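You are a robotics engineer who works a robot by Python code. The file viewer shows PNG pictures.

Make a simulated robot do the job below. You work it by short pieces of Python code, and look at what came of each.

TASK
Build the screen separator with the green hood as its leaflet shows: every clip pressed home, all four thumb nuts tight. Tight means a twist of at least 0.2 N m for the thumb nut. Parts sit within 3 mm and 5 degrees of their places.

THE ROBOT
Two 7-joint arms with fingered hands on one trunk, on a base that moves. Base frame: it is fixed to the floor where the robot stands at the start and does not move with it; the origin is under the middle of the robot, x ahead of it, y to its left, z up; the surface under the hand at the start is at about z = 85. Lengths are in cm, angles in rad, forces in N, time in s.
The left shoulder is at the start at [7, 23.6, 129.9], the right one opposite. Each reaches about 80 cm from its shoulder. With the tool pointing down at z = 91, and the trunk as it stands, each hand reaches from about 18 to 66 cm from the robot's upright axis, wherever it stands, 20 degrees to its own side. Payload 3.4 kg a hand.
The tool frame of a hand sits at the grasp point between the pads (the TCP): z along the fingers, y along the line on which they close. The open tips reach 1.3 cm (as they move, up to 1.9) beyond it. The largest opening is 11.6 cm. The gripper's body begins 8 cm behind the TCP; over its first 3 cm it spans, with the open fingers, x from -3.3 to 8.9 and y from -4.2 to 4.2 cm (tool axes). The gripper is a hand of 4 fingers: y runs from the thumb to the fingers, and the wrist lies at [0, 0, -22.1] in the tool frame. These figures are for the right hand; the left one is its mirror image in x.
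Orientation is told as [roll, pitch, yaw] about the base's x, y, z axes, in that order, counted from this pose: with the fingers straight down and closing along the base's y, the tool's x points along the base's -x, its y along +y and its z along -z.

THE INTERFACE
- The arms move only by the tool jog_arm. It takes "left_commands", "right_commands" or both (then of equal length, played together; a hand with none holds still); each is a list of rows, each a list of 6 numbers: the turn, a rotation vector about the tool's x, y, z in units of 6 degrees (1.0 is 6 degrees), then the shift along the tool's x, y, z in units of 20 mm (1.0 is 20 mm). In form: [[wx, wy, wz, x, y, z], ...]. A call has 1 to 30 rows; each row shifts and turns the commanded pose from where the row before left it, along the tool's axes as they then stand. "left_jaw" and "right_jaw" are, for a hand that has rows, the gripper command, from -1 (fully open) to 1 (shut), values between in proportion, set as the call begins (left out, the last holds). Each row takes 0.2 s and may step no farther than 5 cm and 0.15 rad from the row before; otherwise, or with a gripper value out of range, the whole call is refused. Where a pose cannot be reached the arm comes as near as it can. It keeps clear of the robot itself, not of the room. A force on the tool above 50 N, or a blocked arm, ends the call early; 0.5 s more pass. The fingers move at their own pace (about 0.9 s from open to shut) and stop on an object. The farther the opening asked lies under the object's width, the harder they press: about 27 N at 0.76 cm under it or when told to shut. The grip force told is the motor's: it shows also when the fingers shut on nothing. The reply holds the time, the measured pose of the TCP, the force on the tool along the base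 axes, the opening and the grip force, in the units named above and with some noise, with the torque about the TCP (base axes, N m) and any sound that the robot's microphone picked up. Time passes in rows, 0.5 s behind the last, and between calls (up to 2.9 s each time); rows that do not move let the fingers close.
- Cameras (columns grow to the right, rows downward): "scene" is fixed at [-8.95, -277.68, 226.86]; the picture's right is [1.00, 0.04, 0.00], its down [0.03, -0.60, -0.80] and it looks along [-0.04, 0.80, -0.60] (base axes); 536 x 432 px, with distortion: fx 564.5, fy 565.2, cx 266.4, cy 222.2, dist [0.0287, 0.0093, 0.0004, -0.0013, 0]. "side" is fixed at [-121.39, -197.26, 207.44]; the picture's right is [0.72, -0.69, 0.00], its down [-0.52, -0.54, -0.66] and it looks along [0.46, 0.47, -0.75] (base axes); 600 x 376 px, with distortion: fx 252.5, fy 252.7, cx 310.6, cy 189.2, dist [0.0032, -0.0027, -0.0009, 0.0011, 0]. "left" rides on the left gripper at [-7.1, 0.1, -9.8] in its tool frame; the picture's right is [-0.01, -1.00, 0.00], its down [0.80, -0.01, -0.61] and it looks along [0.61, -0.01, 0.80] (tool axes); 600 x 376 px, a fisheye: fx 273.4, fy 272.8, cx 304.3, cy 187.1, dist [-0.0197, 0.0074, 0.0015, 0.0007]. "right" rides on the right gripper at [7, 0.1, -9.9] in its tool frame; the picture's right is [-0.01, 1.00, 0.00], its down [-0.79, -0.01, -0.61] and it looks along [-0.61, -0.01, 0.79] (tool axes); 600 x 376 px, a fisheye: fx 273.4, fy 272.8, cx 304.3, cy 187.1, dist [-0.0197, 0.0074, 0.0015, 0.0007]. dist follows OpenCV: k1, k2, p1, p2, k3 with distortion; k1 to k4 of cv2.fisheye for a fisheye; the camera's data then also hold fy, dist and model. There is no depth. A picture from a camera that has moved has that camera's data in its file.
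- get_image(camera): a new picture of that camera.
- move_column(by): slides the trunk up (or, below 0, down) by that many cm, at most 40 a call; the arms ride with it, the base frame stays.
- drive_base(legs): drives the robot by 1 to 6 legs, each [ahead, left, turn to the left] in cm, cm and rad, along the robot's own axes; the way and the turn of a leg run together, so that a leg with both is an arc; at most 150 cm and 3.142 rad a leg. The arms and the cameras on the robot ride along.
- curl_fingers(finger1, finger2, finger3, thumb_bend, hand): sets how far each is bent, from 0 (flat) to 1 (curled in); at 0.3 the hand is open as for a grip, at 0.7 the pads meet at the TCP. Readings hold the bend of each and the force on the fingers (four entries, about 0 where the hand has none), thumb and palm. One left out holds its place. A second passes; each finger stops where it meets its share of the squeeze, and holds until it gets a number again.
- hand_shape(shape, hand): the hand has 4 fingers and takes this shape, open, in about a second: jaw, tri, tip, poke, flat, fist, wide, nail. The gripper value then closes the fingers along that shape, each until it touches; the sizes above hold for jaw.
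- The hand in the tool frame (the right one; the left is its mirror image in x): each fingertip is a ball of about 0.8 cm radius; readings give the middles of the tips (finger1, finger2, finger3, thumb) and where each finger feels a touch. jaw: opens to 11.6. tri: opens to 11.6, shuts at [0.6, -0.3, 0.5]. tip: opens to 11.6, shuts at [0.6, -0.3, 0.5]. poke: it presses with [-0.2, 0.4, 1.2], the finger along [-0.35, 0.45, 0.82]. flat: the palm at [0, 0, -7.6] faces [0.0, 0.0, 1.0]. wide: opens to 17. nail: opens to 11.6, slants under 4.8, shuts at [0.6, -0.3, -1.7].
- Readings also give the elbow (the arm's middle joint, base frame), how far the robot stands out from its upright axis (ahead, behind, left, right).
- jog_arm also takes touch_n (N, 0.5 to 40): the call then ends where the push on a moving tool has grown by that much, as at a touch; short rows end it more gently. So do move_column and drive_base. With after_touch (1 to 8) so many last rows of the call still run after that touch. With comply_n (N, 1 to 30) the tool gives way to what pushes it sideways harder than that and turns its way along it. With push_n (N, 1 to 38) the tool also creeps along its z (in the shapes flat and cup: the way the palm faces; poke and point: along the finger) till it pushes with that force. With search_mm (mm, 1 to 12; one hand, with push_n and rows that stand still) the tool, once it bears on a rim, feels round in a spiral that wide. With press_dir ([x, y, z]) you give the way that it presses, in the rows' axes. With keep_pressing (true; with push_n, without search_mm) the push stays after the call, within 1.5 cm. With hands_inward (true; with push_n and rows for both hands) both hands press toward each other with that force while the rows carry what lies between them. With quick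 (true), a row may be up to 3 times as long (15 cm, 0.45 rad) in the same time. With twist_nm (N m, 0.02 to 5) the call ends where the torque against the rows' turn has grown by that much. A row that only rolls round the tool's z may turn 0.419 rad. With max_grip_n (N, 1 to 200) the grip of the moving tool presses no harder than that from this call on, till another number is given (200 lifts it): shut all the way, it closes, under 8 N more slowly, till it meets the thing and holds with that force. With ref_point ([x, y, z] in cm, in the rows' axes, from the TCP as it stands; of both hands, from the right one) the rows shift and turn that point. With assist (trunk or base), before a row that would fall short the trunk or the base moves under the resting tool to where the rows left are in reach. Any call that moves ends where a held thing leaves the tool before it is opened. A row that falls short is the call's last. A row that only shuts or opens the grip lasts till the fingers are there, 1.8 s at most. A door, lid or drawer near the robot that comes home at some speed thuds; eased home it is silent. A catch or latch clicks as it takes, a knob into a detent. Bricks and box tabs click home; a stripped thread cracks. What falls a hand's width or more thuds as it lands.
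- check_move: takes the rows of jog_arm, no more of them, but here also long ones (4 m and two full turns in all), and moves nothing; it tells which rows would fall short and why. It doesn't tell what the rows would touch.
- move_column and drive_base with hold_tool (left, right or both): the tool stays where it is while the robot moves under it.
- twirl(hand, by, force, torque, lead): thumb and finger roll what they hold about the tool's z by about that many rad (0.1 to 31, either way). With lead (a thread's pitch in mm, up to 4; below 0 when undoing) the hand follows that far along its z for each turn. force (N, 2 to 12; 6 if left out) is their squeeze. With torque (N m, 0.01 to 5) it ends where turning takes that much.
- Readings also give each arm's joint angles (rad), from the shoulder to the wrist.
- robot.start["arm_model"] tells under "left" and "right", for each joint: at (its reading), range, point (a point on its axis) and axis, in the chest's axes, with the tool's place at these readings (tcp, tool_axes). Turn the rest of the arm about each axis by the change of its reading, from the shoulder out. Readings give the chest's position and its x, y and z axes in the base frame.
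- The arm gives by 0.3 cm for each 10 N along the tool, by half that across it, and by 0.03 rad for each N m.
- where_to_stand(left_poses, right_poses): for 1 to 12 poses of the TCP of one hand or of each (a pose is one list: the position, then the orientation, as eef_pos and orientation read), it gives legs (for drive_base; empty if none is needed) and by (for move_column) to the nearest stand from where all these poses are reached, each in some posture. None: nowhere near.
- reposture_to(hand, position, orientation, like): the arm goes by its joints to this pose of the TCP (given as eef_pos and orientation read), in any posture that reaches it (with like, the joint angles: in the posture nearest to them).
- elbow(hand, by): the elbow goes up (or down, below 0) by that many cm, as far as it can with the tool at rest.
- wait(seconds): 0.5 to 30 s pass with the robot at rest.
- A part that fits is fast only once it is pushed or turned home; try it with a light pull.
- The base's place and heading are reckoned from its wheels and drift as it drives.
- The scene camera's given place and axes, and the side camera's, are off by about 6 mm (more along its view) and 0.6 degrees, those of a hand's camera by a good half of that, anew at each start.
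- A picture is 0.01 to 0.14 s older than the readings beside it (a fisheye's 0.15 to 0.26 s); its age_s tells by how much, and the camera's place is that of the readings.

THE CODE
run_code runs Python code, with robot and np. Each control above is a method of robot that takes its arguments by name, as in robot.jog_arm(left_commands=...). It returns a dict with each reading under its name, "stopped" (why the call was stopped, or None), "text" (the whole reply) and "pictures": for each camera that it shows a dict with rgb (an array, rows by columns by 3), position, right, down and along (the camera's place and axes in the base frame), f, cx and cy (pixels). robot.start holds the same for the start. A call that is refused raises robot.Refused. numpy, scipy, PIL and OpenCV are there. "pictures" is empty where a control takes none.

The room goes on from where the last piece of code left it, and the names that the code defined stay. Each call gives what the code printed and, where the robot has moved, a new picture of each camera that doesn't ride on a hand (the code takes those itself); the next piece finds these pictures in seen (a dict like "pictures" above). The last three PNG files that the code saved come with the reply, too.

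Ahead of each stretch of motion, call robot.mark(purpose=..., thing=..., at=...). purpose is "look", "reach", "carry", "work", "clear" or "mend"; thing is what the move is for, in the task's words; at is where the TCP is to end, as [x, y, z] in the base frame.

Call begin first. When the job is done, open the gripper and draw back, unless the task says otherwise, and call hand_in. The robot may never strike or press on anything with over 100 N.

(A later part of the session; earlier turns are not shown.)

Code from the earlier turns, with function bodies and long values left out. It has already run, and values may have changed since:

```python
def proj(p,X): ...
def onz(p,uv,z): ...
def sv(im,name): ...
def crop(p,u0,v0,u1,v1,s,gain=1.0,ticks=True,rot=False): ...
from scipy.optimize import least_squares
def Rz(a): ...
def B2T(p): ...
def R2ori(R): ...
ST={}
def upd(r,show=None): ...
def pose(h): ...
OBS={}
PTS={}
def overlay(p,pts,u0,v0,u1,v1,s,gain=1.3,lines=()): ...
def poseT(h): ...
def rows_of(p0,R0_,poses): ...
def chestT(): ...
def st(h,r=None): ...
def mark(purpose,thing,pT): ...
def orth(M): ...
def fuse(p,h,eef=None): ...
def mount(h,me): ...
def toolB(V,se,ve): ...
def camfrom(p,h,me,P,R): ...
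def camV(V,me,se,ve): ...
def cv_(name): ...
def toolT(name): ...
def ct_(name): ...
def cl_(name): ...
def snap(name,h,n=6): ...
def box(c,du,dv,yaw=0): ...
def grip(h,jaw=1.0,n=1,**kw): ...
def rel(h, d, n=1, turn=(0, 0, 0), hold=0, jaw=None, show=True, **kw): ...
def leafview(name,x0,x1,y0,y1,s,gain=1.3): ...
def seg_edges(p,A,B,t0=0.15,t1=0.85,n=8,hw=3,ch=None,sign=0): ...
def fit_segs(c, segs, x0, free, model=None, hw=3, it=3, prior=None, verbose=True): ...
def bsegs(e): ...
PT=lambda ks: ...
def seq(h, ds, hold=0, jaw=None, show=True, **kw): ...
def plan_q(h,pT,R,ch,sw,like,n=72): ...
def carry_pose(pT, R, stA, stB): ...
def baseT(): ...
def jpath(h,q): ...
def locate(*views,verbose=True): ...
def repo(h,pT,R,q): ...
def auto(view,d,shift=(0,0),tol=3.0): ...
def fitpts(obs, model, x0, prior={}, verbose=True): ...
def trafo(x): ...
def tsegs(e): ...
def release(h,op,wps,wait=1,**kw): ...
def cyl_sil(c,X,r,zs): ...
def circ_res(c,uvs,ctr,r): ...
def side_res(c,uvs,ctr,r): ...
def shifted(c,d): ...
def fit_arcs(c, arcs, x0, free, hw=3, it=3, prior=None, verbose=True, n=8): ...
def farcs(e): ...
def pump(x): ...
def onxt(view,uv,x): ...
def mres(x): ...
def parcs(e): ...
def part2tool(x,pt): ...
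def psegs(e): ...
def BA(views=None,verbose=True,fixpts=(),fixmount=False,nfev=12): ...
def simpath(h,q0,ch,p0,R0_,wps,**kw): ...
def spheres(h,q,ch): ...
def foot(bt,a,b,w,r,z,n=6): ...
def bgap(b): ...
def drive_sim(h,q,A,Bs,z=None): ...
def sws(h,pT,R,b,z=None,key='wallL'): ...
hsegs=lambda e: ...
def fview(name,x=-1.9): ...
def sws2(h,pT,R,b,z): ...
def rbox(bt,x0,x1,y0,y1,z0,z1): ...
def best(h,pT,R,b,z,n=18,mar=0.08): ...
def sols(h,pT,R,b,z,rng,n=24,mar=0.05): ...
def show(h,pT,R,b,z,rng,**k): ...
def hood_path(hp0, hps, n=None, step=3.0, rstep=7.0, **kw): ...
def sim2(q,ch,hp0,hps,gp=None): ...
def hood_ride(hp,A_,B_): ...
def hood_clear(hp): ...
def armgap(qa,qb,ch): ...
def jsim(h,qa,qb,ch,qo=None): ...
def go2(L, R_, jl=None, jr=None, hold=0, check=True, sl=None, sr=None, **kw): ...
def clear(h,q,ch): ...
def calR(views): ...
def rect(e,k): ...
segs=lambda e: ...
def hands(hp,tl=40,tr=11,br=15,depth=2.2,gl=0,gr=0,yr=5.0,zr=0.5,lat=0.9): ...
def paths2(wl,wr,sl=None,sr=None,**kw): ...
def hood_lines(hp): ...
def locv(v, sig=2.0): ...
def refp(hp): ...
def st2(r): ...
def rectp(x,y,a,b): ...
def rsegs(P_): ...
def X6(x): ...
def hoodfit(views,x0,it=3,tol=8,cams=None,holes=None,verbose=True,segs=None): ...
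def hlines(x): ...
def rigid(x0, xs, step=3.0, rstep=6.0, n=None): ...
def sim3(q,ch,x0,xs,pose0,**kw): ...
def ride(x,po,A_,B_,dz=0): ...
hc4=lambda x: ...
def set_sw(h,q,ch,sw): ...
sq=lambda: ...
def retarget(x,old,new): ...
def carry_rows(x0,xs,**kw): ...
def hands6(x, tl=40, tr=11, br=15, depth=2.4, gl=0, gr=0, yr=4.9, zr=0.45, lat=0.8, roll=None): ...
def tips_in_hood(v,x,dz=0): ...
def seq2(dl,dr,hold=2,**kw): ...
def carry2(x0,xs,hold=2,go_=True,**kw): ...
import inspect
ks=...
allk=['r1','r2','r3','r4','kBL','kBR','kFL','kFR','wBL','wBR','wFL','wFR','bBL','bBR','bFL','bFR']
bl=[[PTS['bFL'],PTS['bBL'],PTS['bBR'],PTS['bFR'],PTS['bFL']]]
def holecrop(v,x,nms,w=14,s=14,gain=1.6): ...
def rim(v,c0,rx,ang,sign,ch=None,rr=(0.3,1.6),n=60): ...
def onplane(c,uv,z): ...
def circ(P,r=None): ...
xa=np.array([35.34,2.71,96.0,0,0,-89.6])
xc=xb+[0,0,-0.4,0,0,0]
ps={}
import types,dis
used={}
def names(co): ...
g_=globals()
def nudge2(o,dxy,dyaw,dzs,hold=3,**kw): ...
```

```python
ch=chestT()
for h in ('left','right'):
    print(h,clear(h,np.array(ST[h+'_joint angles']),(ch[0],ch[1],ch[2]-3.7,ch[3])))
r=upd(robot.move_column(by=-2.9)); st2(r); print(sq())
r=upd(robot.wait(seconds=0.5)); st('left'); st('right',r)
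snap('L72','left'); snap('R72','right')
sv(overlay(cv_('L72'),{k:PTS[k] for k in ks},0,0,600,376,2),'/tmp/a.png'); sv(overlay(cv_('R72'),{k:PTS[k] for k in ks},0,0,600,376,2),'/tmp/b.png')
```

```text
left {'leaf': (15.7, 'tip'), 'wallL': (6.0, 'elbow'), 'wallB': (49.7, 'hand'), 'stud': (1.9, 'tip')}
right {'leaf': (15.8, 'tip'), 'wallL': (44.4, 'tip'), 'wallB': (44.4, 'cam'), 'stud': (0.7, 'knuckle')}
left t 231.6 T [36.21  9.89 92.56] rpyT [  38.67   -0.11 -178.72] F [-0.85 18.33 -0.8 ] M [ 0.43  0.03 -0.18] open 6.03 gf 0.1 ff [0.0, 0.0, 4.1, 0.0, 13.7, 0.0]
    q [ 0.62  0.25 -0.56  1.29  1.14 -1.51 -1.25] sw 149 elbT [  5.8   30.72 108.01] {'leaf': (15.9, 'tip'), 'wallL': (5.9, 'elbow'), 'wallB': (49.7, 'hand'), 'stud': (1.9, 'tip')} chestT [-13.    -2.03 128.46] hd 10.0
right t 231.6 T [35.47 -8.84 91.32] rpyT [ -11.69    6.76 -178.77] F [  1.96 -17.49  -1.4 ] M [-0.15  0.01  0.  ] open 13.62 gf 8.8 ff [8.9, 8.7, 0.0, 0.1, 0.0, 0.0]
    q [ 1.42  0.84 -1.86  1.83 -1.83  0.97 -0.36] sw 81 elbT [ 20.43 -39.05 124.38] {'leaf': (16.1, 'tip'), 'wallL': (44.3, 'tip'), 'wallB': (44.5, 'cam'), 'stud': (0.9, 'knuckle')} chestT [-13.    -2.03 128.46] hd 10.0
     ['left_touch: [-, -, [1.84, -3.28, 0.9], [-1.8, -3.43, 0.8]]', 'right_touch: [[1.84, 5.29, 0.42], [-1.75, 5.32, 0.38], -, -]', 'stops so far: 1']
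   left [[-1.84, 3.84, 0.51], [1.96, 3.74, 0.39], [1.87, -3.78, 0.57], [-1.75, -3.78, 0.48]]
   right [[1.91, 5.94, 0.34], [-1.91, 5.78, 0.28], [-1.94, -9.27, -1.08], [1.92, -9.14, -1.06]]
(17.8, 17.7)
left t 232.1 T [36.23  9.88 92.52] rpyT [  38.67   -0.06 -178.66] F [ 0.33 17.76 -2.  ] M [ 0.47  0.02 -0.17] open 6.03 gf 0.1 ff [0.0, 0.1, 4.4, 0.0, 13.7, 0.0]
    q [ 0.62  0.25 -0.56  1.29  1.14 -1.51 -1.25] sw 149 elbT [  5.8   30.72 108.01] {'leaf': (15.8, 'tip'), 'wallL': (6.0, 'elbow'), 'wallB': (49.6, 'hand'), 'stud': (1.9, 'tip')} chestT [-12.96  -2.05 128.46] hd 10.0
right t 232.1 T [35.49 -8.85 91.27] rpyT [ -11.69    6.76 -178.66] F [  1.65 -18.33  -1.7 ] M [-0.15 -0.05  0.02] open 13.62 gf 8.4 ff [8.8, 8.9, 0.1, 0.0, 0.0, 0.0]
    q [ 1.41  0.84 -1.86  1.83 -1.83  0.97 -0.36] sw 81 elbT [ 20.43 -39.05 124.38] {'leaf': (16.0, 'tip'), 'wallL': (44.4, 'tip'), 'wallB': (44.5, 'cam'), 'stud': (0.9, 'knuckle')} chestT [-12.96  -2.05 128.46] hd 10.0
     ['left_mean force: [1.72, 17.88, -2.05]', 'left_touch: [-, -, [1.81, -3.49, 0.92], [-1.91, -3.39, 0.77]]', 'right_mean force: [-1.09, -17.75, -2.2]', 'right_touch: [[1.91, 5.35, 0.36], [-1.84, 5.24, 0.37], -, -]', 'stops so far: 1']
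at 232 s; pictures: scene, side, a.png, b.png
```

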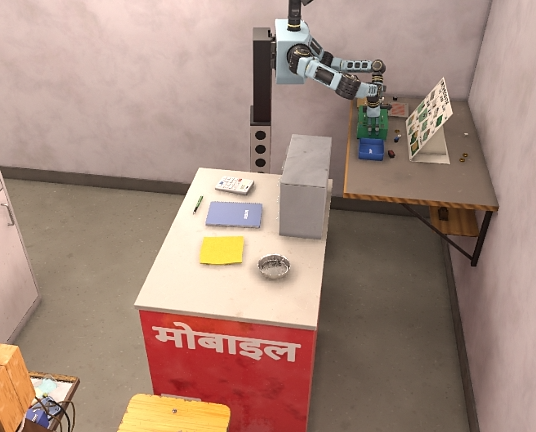

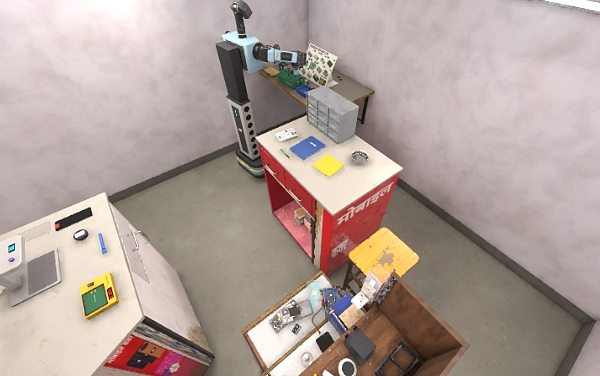

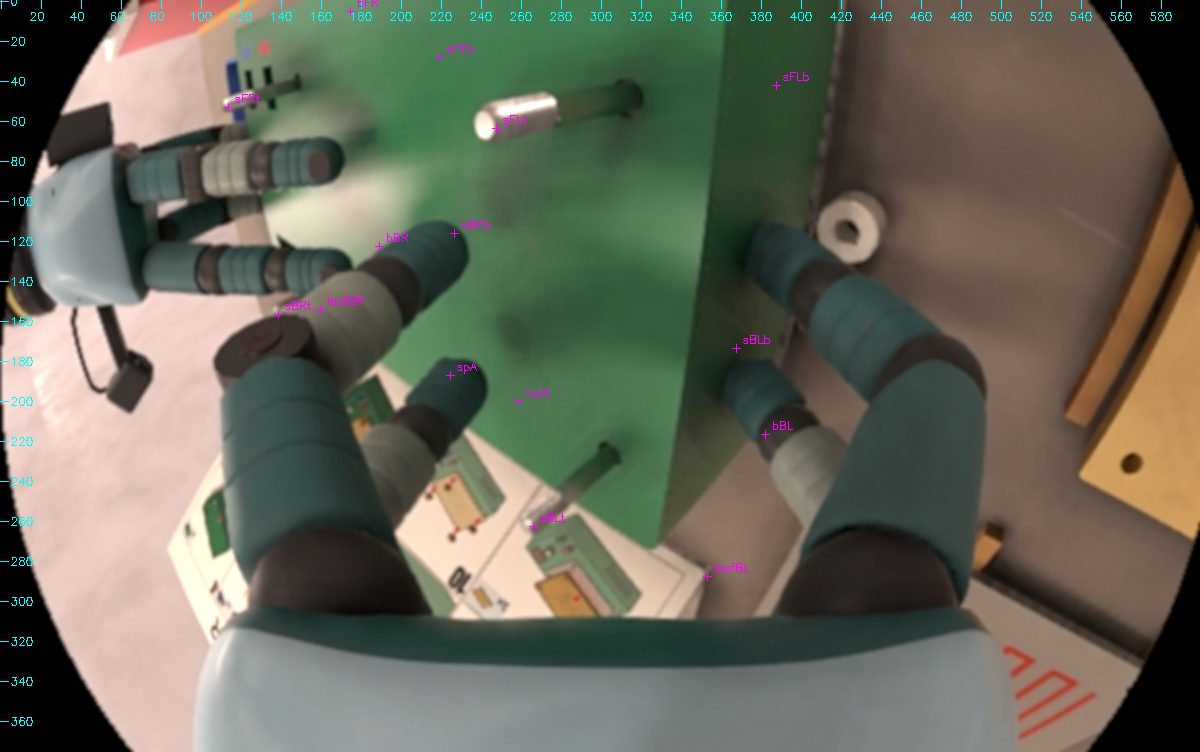

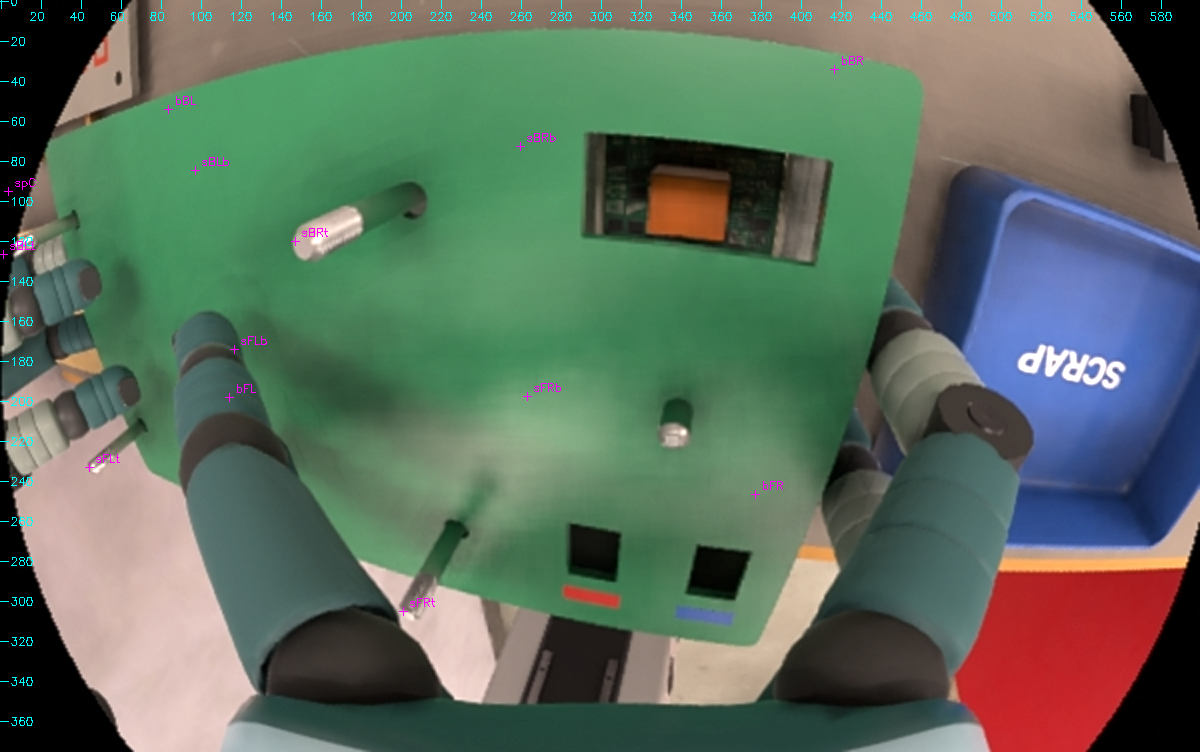

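```python
def mf(r):
    import re
    return {h:eval(re.search(h+r'_mean force: (\[[^\]]*\])',r['text']).group(1)) for h in ('left','right') if h+'_mean force' in r['text']}
def down2(dzs,hold=3):
    ps={}
    for h in ('left','right'):
        p_,Rh=poseT(h); ps[h]=[(p_+[0,0,dz],Rh) for dz in dzs]
    a={h+'_commands':rows_of(*poseT(h),ps[h])+[[0]*6]*hold for h in ps}
    r=upd(robot.jog_arm(**a)); print('z',[round(poseT(h)[0][2],2) for h in ps],[ST.get(h+'_mean force') for h in ps],sq(),r['stopped'],[l for l in r['text'].split('\n') if 'heard' in l]); return r
r=down2([-.2,-.4])
r=down2([-.15,-.25])
snap('L73','left'); snap('R73','right')
sv(crop(ct_('L73'),370,0,490,180,5,1.8),'/tmp/a.png')
```

```text
z [np.float64(92.17), np.float64(91.07)] [[1.43, 19.02, -1.92], [-0.91, -18.49, -1.59]] (19.2, 18.4) None []
z [np.float64(92.16), np.float64(90.73)] [[2.49, 19.03, -0.74], [-1.11, -18.47, -2.02]] (18.9, 18.7) None []
at 234 s; pictures: scene, side, a.png
```

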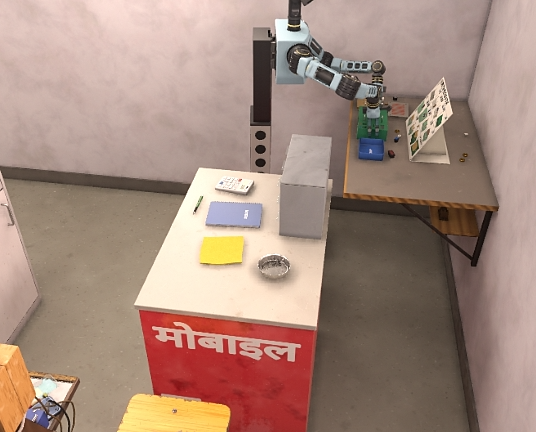

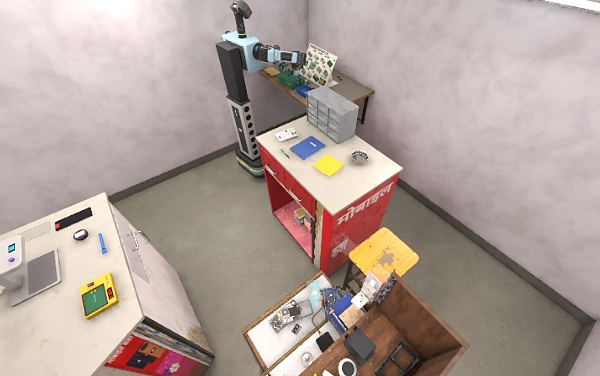

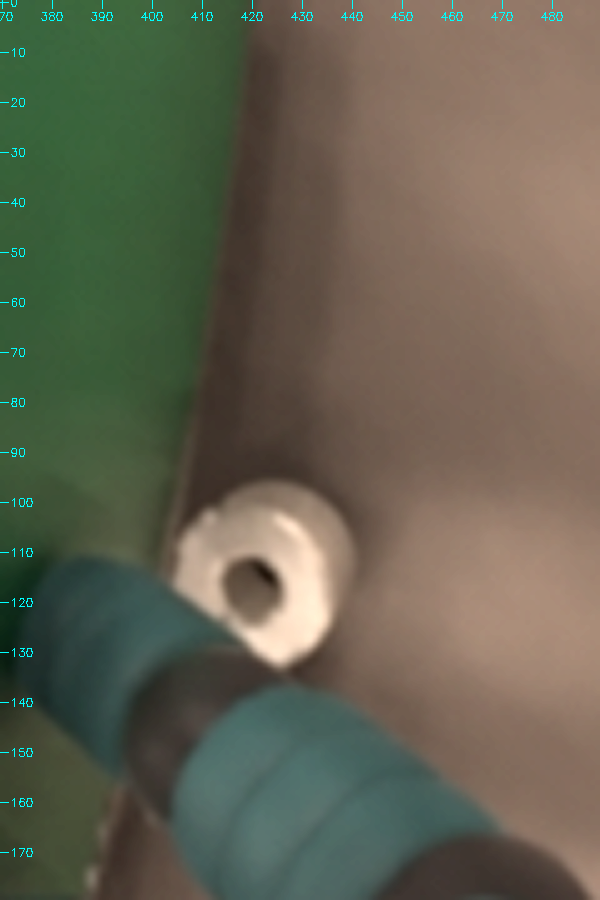

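```python
mark('work','green hood',[36.2,9.9,91.8])
r=down2([-.15,-.3])
snap('L74','left'); snap('R74','right')
HN={'left':{},'right':{}}
for vs in (['L73','R73'],['L74','R74']):
    hoodfit(vs,[35.33,2.62,92.0,0,0,-90.1],holes=HN)
for v,uv in (('L73',(420,117.5)),): print(B2T(onz(cv_(v),uv,86.28)))
sv(crop(ct_('L74'),370,0,490,180,5,1.8),'/tmp/a.png')
```

```text
z [np.float64(91.8), np.float64(90.72)] [[2.55, 19.58, 3.54], [-1.78, -18.35, 4.41]] (19.6, 18.3) None []
['L73', 'R73'] hood [35.314, 2.558, 92.067, -0.498, 0.257, -90.375] {} [-0.2, 0.8, 0.2, -0.8, 0.5, -0.3, -0.5, -0.2, -0.2, 0.5, -0.1, 0.4, -0.3, -0.5, 0.1, 0.1, 0.8, 0.4, 0.7, -0.3]
['L74', 'R74'] hood [35.282, 2.601, 92.119, -0.519, 0.242, -90.349] {} [-0.2, 0.1, 0.6, -1.0, 1.1, -0.4, -0.3, -0.1, -0.3, 0.5, 0.1, 0.4, -0.5, -0.4, 0.2, 0.2, 0.9, 0.3, 0.7, -0.6]
[34.41 13.14 86.28]
at 236 s; pictures: scene, side, a.png
```

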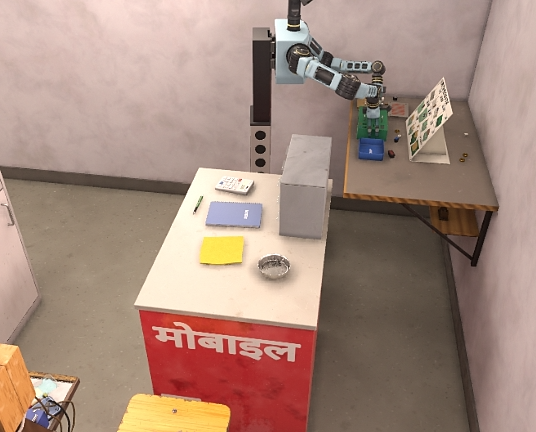

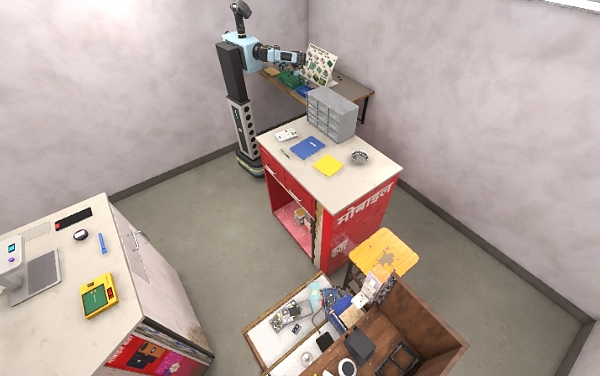

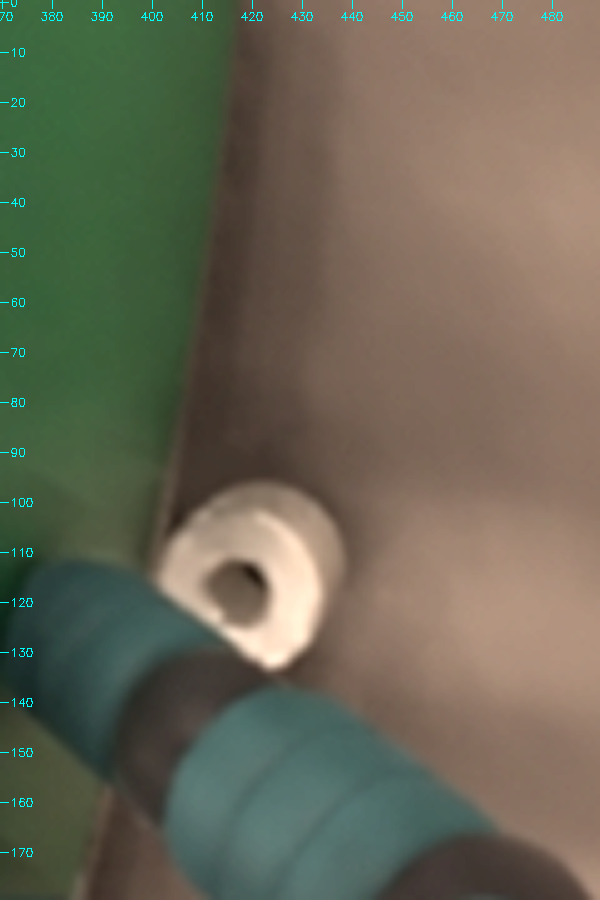

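```python
a=crop(ct_('L74'),225,25,335,85,8,1.3); b=crop(ct_('L74'),245,210,335,270,8,1.3)
c=crop(ct_('R74'),135,80,225,140,8,1.2); d=crop(ct_('R74'),185,250,245,315,8,1.2)[:480]
sv(np.vstack([np.hstack([a,b]),np.hstack([c,d,np.zeros((480,400,3),np.uint8)])]),'/tmp/a.png')
```

```text
at 236 s; pictures: a.png
```

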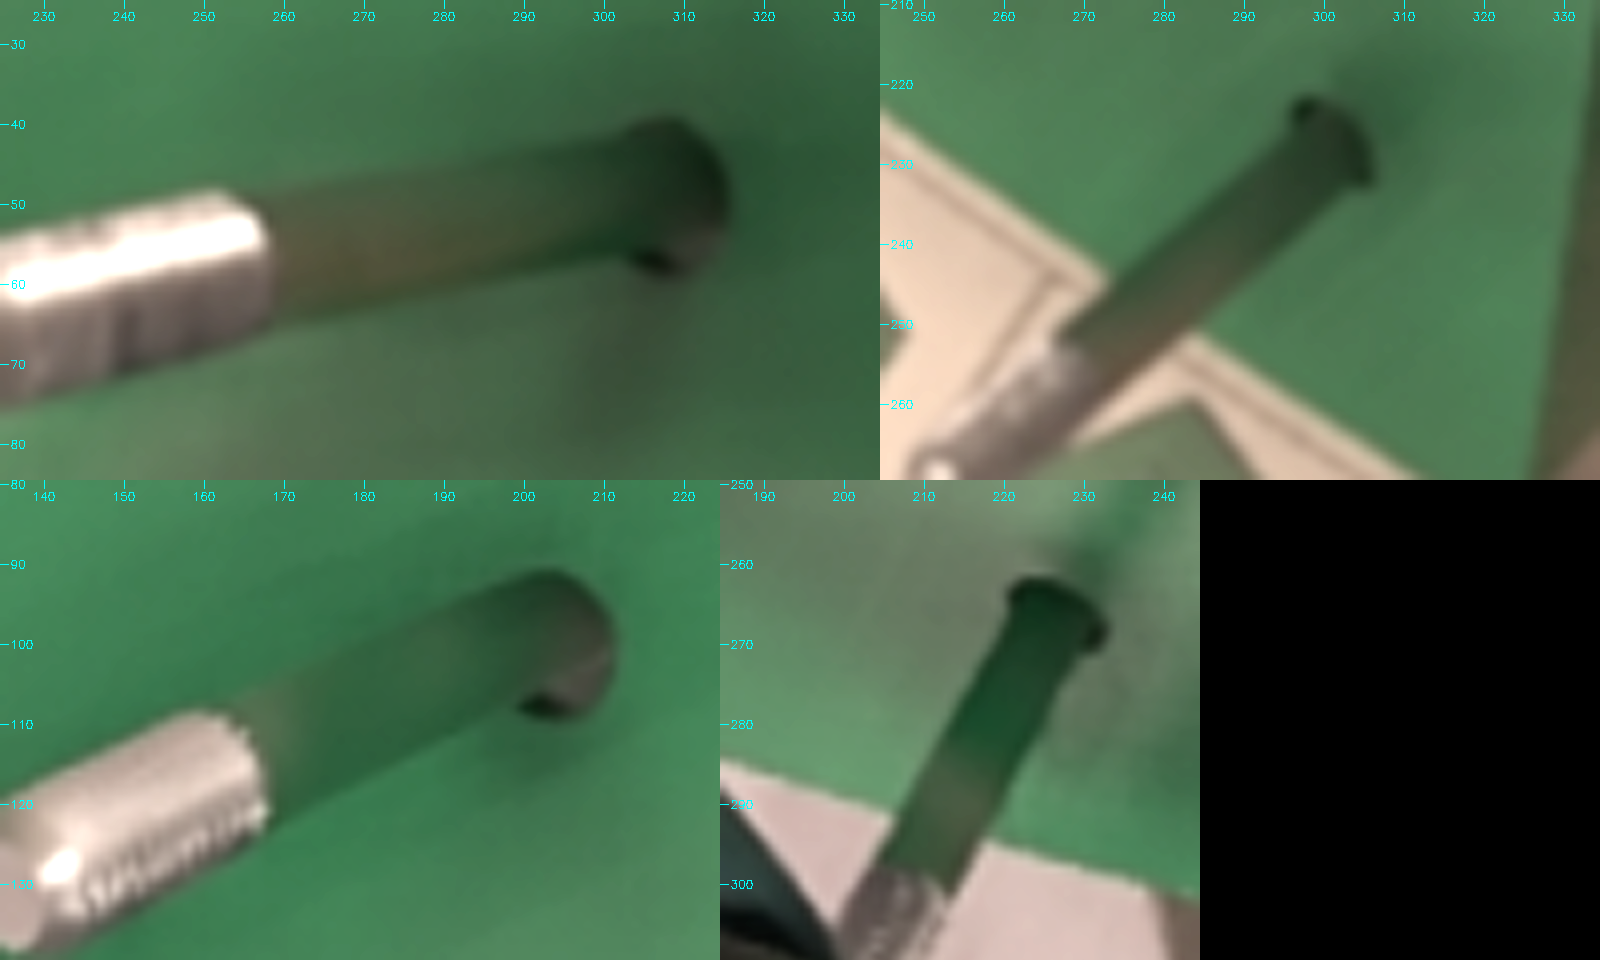

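```python
a=crop(ct_('L74'),195,40,255,100,8,1.3); b=crop(ct_('L74'),225,240,285,300,8,1.3)
c=crop(ct_('R74'),115,105,175,165,8,1.2); d=crop(ct_('R74'),170,285,230,345,8,1.2)
sv(np.vstack([np.hstack([a,b]),np.hstack([c,d])]),'/tmp/a.png')
sv(leafview('L32',0,42,0,31,32),'/tmp/b.png'); sv(leafview('L43',0,42,0,31,32),'/tmp/c.png')
```

```text
at 236 s; pictures: a.png, b.png, c.png
```

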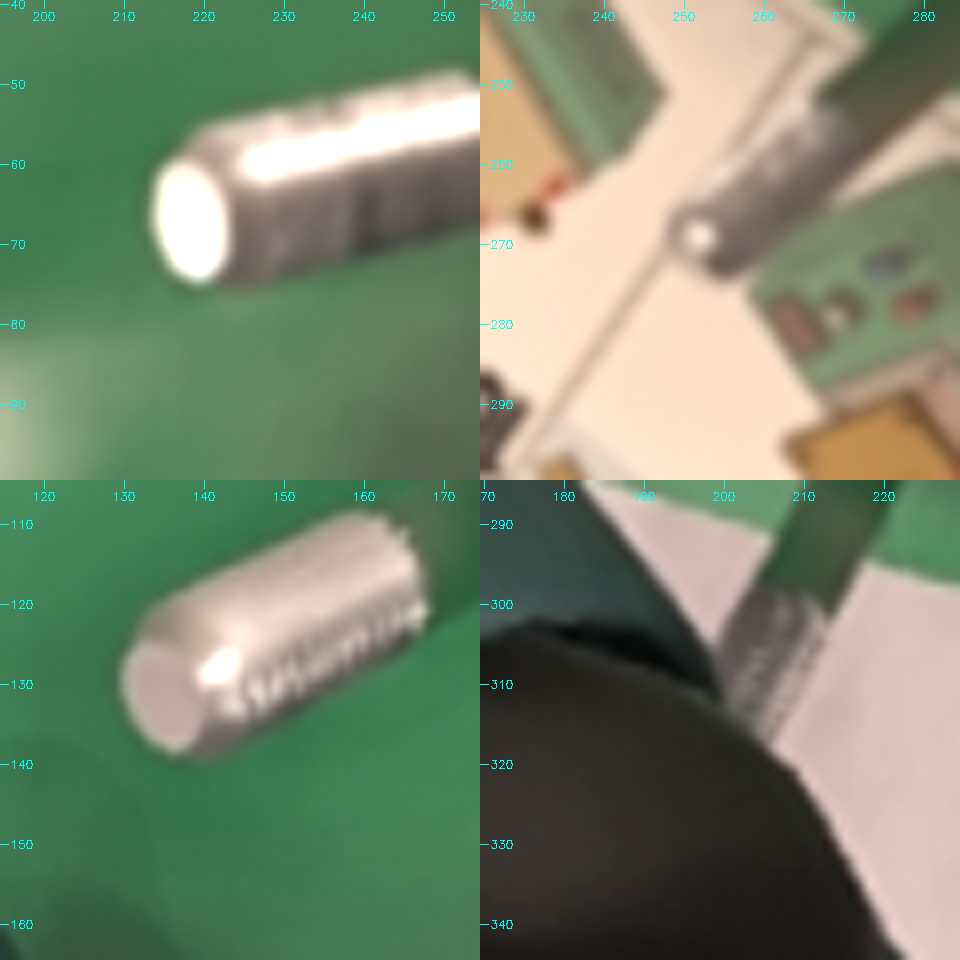

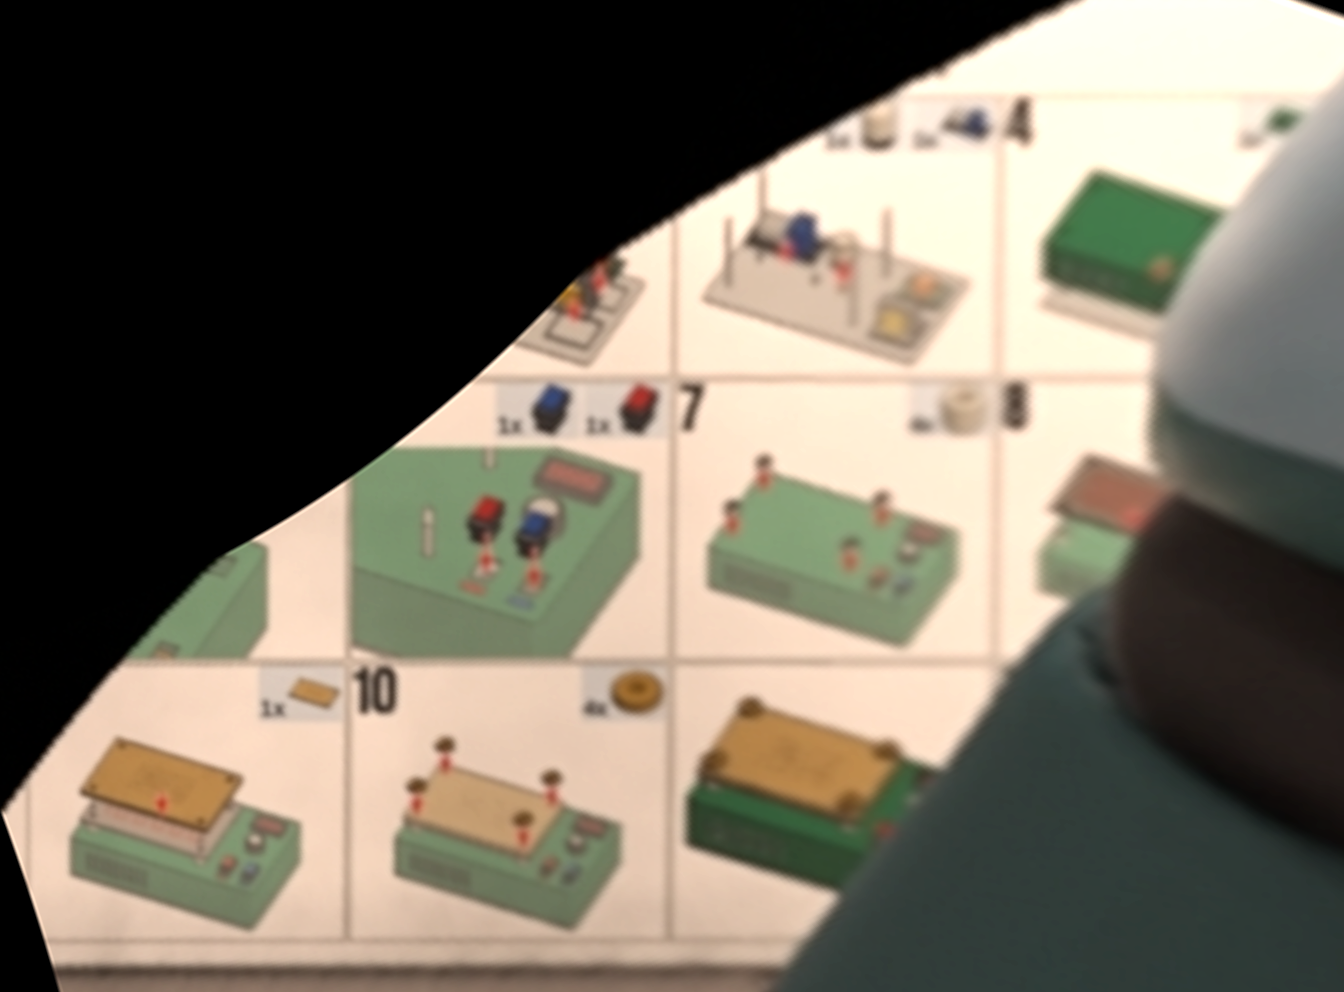

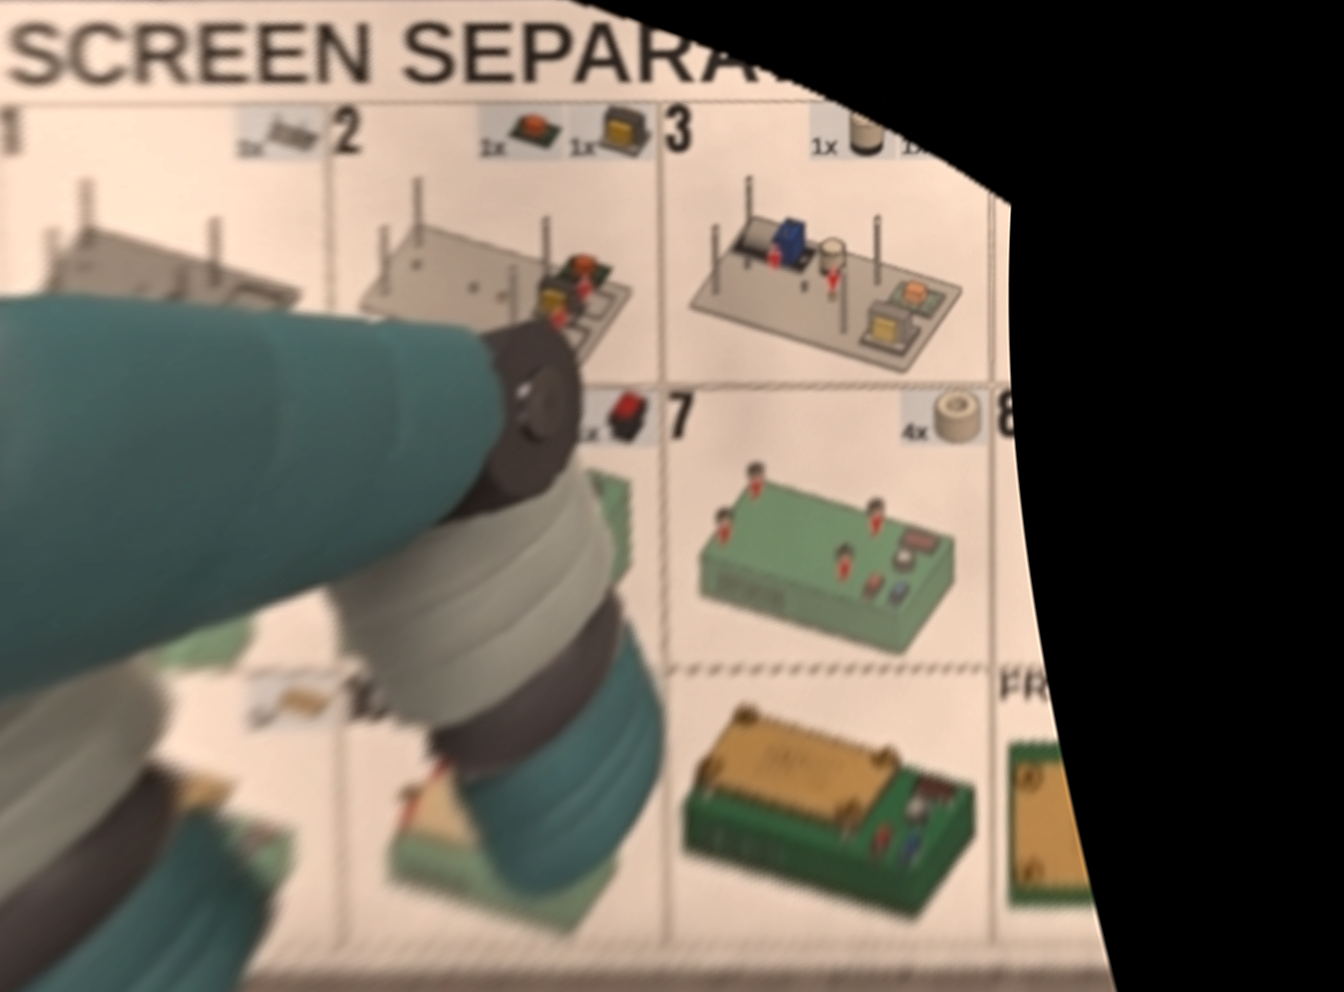

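```python
def protr(v,hole,top,z0):
    c=ct_(v); H=onplane(c,hole,z0); f=lambda y:proj(c,H+[0,0,y[0]])-top; s=least_squares(f,[3.5]); return H,s.x[0],s.fun
for z0 in (91.85,92.1):
    print(z0,protr('L74',(307.5,49),np.array([218.5,67.]),z0),protr('R74',(203.3,100),np.array([135,131.3]),z0))
# earlier views: stud tops seen at entry
for z0 in (92.5,): print(protr('L72',(313,48.5),np.array([242.3,62.]),z0))
sv(overlay(cv_('R74'),{k:PTS[k] for k in allk},280,55,430,140,7,gain=2.5,lines=bl),'/tmp/a.png')
print([ (v,np.round(OBS[v][k][0],1)) for v in OBS for k in OBS[v] if k=='sFLt'])
```

```text
91.85 (array([30.98, 10.07, 91.85]), np.float64(3.8014846294409614), array([0.46, 1.63])) (array([39.55, -4.97, 91.85]), np.float64(3.804210980742604), array([1.69, 2.96]))
92.1 (array([30.93, 10.26, 92.1 ]), np.float64(3.681456104122063), array([0.46, 1.63])) (array([39.61, -5.12, 92.1 ]), np.float64(3.6990618339118666), array([1.69, 2.96]))
(array([30.86, 10.24, 92.5 ]), np.float64(3.1898395608595016), array([0.08, 0.33]))
[('L0', array([395.6, 263.8])), ('R0', array([493.8,  54.3])), ('L1', array([385.2, 168.8])), ('L37', array([381.3, 198.3])), ('L41', array([352.5, 207. ])), ('L66', array([553.3, 315.3])), ('R66', array([27.5, 70.7]))]
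at 236 s; pictures: a.png
```

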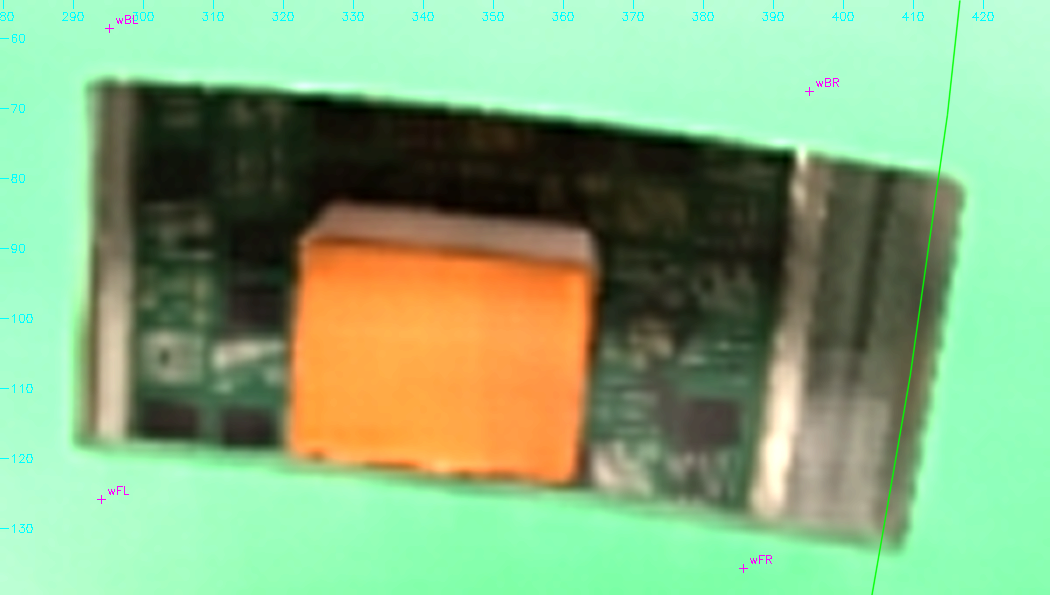

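```python
xh=hoodfit(['L74','R74'],[35.33,2.62,92.0,0,0,-90.1],holes=HN,verbose=False)
for v_ in ('L74','R74'): print(tips_in_hood(v_,xh))
r=seq2([[0,.25,0],[0,.25,-.2],[0,.1,-.35],[0,0,-.3]],[[0,-.4,0],[0,-.4,-.15],[0,-.3,-.2],[0,0,-.2]],hold=3)
snap('L75','left'); snap('R75','right')
xh=hoodfit(['L75','R75'],[35.33,2.62,92.0,0,0,-90.1],holes=HN)
for v_ in ('L75','R75'): print(tips_in_hood(v_,xh))
```

```text
[[-3.99, -0.84, 1.68], [-4.24, 2.95, 1.76], [-10.02, 2.74, -3.01], [-9.92, -1.09, -2.98]]
[[17.11, 2.55, -2.53], [17.07, -1.25, -2.93], [2.57, -2.23, 1.21], [2.59, 1.61, 1.66]]
left t 237.8 T [36.16 10.01 91.19] rpyT [  39.19   -0.06 -178.89] F [0.4 7.7 3.9] M [ 0.29  0.06 -0.11] open 6.06 gf 0.0 ff [0.0, 0.1, 0.5, 0.0, 7.1, 0.0]
    q [ 0.61  0.24 -0.56  1.23  1.15 -1.48 -1.3 ] sw 149 elbT [  5.7   30.13 107.9 ] {'leaf': (15.5, 'tip'), 'wallL': (6.2, 'elbow'), 'wallB': (49.6, 'hand'), 'stud': (2.0, 'tip')} chestT [-13.08  -2.05 128.52] hd 10.0
right t 237.8 T [35.51 -9.75 90.27] rpyT [ -11.69    6.93 -178.66] F [ 0.05 -9.86  4.8 ] M [-0.34 -0.01 -0.09] open 12.78 gf 4.6 ff [5.0, 4.7, 0.0, 0.1, 0.0, 0.0]
    q [ 1.39  0.85 -1.87  1.81 -1.85  0.95 -0.39] sw 81 elbT [ 20.08 -39.28 124.04] {'leaf': (15.6, 'cam'), 'wallL': (45.2, 'tip'), 'wallB': (44.6, 'cam'), 'stud': (0.2, 'knuckle')} chestT [-13.08  -2.05 128.52] hd 10.0
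     ['left_mean force: [1.65, 9.65, 4.71]', 'left_touch: [-, -, [1.94, -3.32, 0.8], [-1.96, -3.35, 0.95]]', 'right_mean force: [-0.4, -10.25, 5.17]', 'right_touch: [[1.93, 4.51, 0.65], [-1.83, 4.34, 0.65], -, -]', "left joints allow a turn about the tool's z of: [1.745, -4.538]", "right joints allow a turn about the tool's z of: [3.491, -2.618]", 'stops so far: 1']
   left [[-1.84, 3.84, 0.51], [1.96, 3.74, 0.39], [1.89, -3.89, 0.46], [-1.93, -3.83, 0.54]]
   right [[1.89, 5.02, 0.51], [-1.93, 4.94, 0.5], [-1.94, -9.27, -1.08], [1.92, -9.14, -1.06]]
(7.7, 9.8)
['L75', 'R75'] hood [35.294, 2.576, 92.071, -0.154, 0.019, -90.271] {} [-0.1, 0.4, 0.3, -0.9, 1.2, -0.7, -0.1, -0.3, -0.4, 0.4, -0.0, 0.3, -0.4, -0.3, -0.0, 0.1, 0.9, 0.3, 0.9, -0.5]
[[-4.11, -0.92, 1.07], [-4.36, 2.88, 1.11], [-10.22, 2.68, -3.77], [-10.03, -1.14, -3.8]]
[[17.08, 2.45, -3.07], [17.1, -1.35, -3.52], [3.52, -2.28, 0.86], [3.54, 1.56, 1.29]]
at 238 s; pictures: scene, side
```

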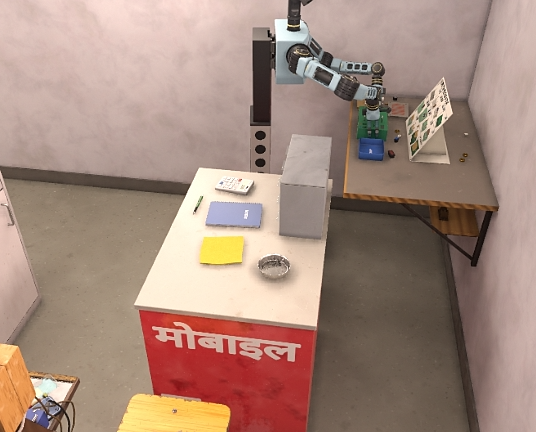

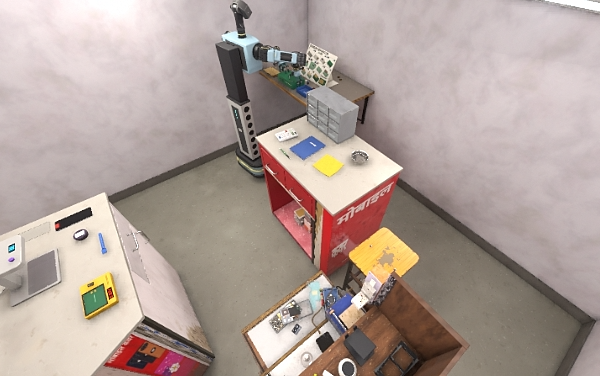

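```python
r=seq2([[0,.15,-.3],[0,.05,-.25],[0,0,-.2]],[[.25,-.2,-.1],[.1,-.1,-.2],[0,0,-.15]],hold=3)
snap('L76','left'); snap('R76','right')
xh=hoodfit(['L76','R76'],[35.33,2.62,92.0,0,0,-90.1],holes=HN)
for v_ in ('L76','R76'): print(tips_in_hood(v_,xh))
```

```text
left t 239.4 T [36.36 10.21 90.57] rpyT [  39.82    0.06 -178.72] F [-2.3   6.68  8.4 ] M [-0.07 -0.01 -0.08] open 6.05 gf 0.0 ff [3.0, 3.4, 0.5, 0.0, 3.7, 0.0]
    q [ 0.61  0.23 -0.55  1.21  1.16 -1.46 -1.33] sw 150 elbT [  6.08  30.35 107.75] {'leaf': (15.4, 'tip'), 'wallL': (6.4, 'elbow'), 'wallB': (49.8, 'hand'), 'stud': (1.8, 'knuckle')} chestT [-13.23  -2.13 128.51] hd 10.0
right t 239.4 T [ 35.82 -10.08  89.82] rpyT [ -11.92    6.76 -178.66] F [-1.12 -8.49  6.3 ] M [-0.13  0.02 -0.04] open 12.6 gf 4.8 ff [4.4, 3.9, 1.2, 0.1, 0.0, 0.0]
    q [ 1.38  0.84 -1.87  1.78 -1.84  0.93 -0.41] sw 81 elbT [ 20.28 -39.22 123.85] {'leaf': (15.1, 'cam'), 'wallL': (45.6, 'tip'), 'wallB': (44.2, 'cam'), 'stud': (0.5, 'knuckle')} chestT [-13.23  -2.13 128.51] hd 10.0
     ['left_mean force: [-0.35, 6.31, 7.99]', 'left_touch: [[-1.89, 3.49, 0.99], [1.81, 3.49, 0.9], [1.85, -3.29, 0.95], [-1.79, -3.27, 0.89]]', 'right_mean force: [-2.91, -8.57, 5.28]', 'right_touch: [[1.92, 4.23, 0.71], [-1.81, 4.07, 0.51], [-1.91, -9.16, -0.62], -]', "left joints allow a turn about the tool's z of: [1.745, -4.538]", "right joints allow a turn about the tool's z of: [3.491, -2.618]", 'stops so far: 1']
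   left [[-1.91, 3.92, 0.53], [1.88, 3.86, 0.4], [1.95, -3.82, 0.42], [-1.81, -3.75, 0.52]]
   right [[1.95, 4.68, 0.48], [-1.89, 4.7, 0.53], [-1.9, -9.44, -1.24], [1.92, -9.14, -1.06]]
(10.6, 9.6)
['L76', 'R76'] hood [35.325, 2.621, 92.073, 0.111, 0.077, -90.084] {} [-0.3, 0.7, -0.9, 0.2, -0.3, 0.0, -1.2, -0.6, -0.3, 0.1, -0.2, 0.1, -0.4, 0.4, -0.1, -0.1, 0.4, 0.1, 0.6, -0.1]
[[-4.11, -0.94, 0.6], [-4.33, 2.85, 0.66], [-10.2, 2.78, -4.29], [-9.99, -0.98, -4.32]]
[[17.01, 2.69, -3.43], [17.11, -1.12, -3.92], [3.65, -1.99, 0.68], [3.82, 1.84, 0.89]]
at 239 s; pictures: scene, side
```

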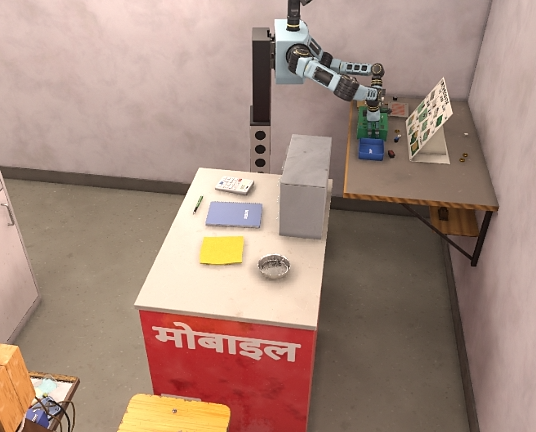

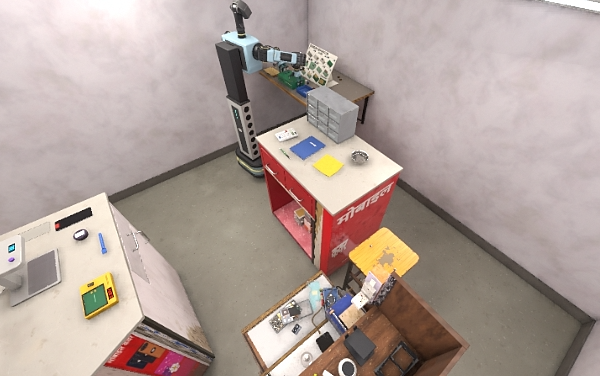

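```python
r=seq2([[0,0,-.25],[0,0,-.25],[0,0,-.2]],[[0,0,-.1],[0,0,-.1],[0,0,-.1]],hold=3)
snap('L77','left'); snap('R77','right')
xh=hoodfit(['L77','R77'],[35.33,2.62,92.0,0,0,-90.1],holes=HN)
for v_ in ('L77','R77'): print(tips_in_hood(v_,xh))
sv(crop(ct_('L77'),0,0,600,376,2,1.3),'/tmp/a.png'); sv(crop(ct_('R77'),0,0,600,376,2,1.3),'/tmp/b.png')
```

```text
left t 241.2 T [36.16 10.28 90.38] rpyT [  41.08    0.4  -178.6 ] F [-0.06  7.34 19.6 ] M [-0.51 -0.02 -0.05] open 6.18 gf 0.1 ff [9.8, 9.2, 0.9, 0.0, 2.9, 0.0]
    q [ 0.61  0.23 -0.54  1.18  1.17 -1.45 -1.35] sw 150 elbT [  5.64  30.39 107.76] {'leaf': (15.4, 'tip'), 'wallL': (6.5, 'elbow'), 'wallB': (49.8, 'hand'), 'stud': (1.6, 'knuckle')} chestT [-13.4   -2.15 128.57] hd 10.0
right t 241.2 T [35.8  -9.83 89.7 ] rpyT [ -12.2     6.93 -178.66] F [ -0.49 -10.43   8.  ] M [-0.03  0.01 -0.05] open 12.47 gf 6.1 ff [5.0, 4.8, 1.7, 0.0, 1.6, 0.1]
    q [ 1.37  0.84 -1.87  1.78 -1.84  0.92 -0.42] sw 81 elbT [ 20.09 -39.09 123.71] {'leaf': (15.1, 'cam'), 'wallL': (45.5, 'tip'), 'wallB': (44.3, 'cam'), 'stud': (0.4, 'knuckle')} chestT [-13.4   -2.15 128.57] hd 10.0
     ['left_mean force: [0.53, 7.17, 18.33]', 'left_touch: [[-1.89, 3.72, 0.81], [1.86, 3.53, 0.81], [1.83, -3.34, 0.95], [-1.81, -3.43, 0.89]]', 'right_mean force: [-1.19, -10.05, 7.53]', 'right_touch: [[1.95, 4.19, 0.56], [-1.78, 4.02, 0.59], [-1.91, -9.38, -0.72], [1.77, -8.88, -0.35]]', "left joints allow a turn about the tool's z of: [1.571, -4.538]", "right joints allow a turn about the tool's z of: [3.491, -2.618]", 'stops so far: 1']
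   left [[-1.93, 3.97, 0.45], [1.99, 3.93, 0.52], [1.95, -3.82, 0.42], [-1.92, -3.91, 0.45]]
   right [[1.95, 4.68, 0.48], [-1.89, 4.7, 0.53], [-1.85, -9.48, -1.47], [1.87, -9.07, -1.08]]
(22.8, 13.1)
['L77', 'R77'] hood [35.395, 2.678, 92.131, -0.991, 0.231, -90.33] {} [-0.1, -0.3, -0.4, -0.4, 0.6, -0.2, -0.4, -0.5, -0.2, -0.3, 0.4, 0.2, -0.2, 0.2, 0.4, -0.1, 0.6, 0.5, 0.5, -0.5]
[[-4.19, -1.13, 0.41], [-4.29, 2.79, 0.42], [-10.17, 2.69, -4.63], [-10.1, -1.17, -4.8]]
[[16.98, 2.75, -3.52], [17.1, -1.04, -4.1], [3.67, -2.05, 0.76], [3.88, 1.71, 0.81]]
at 241 s; pictures: scene, side, a.png, b.png
```

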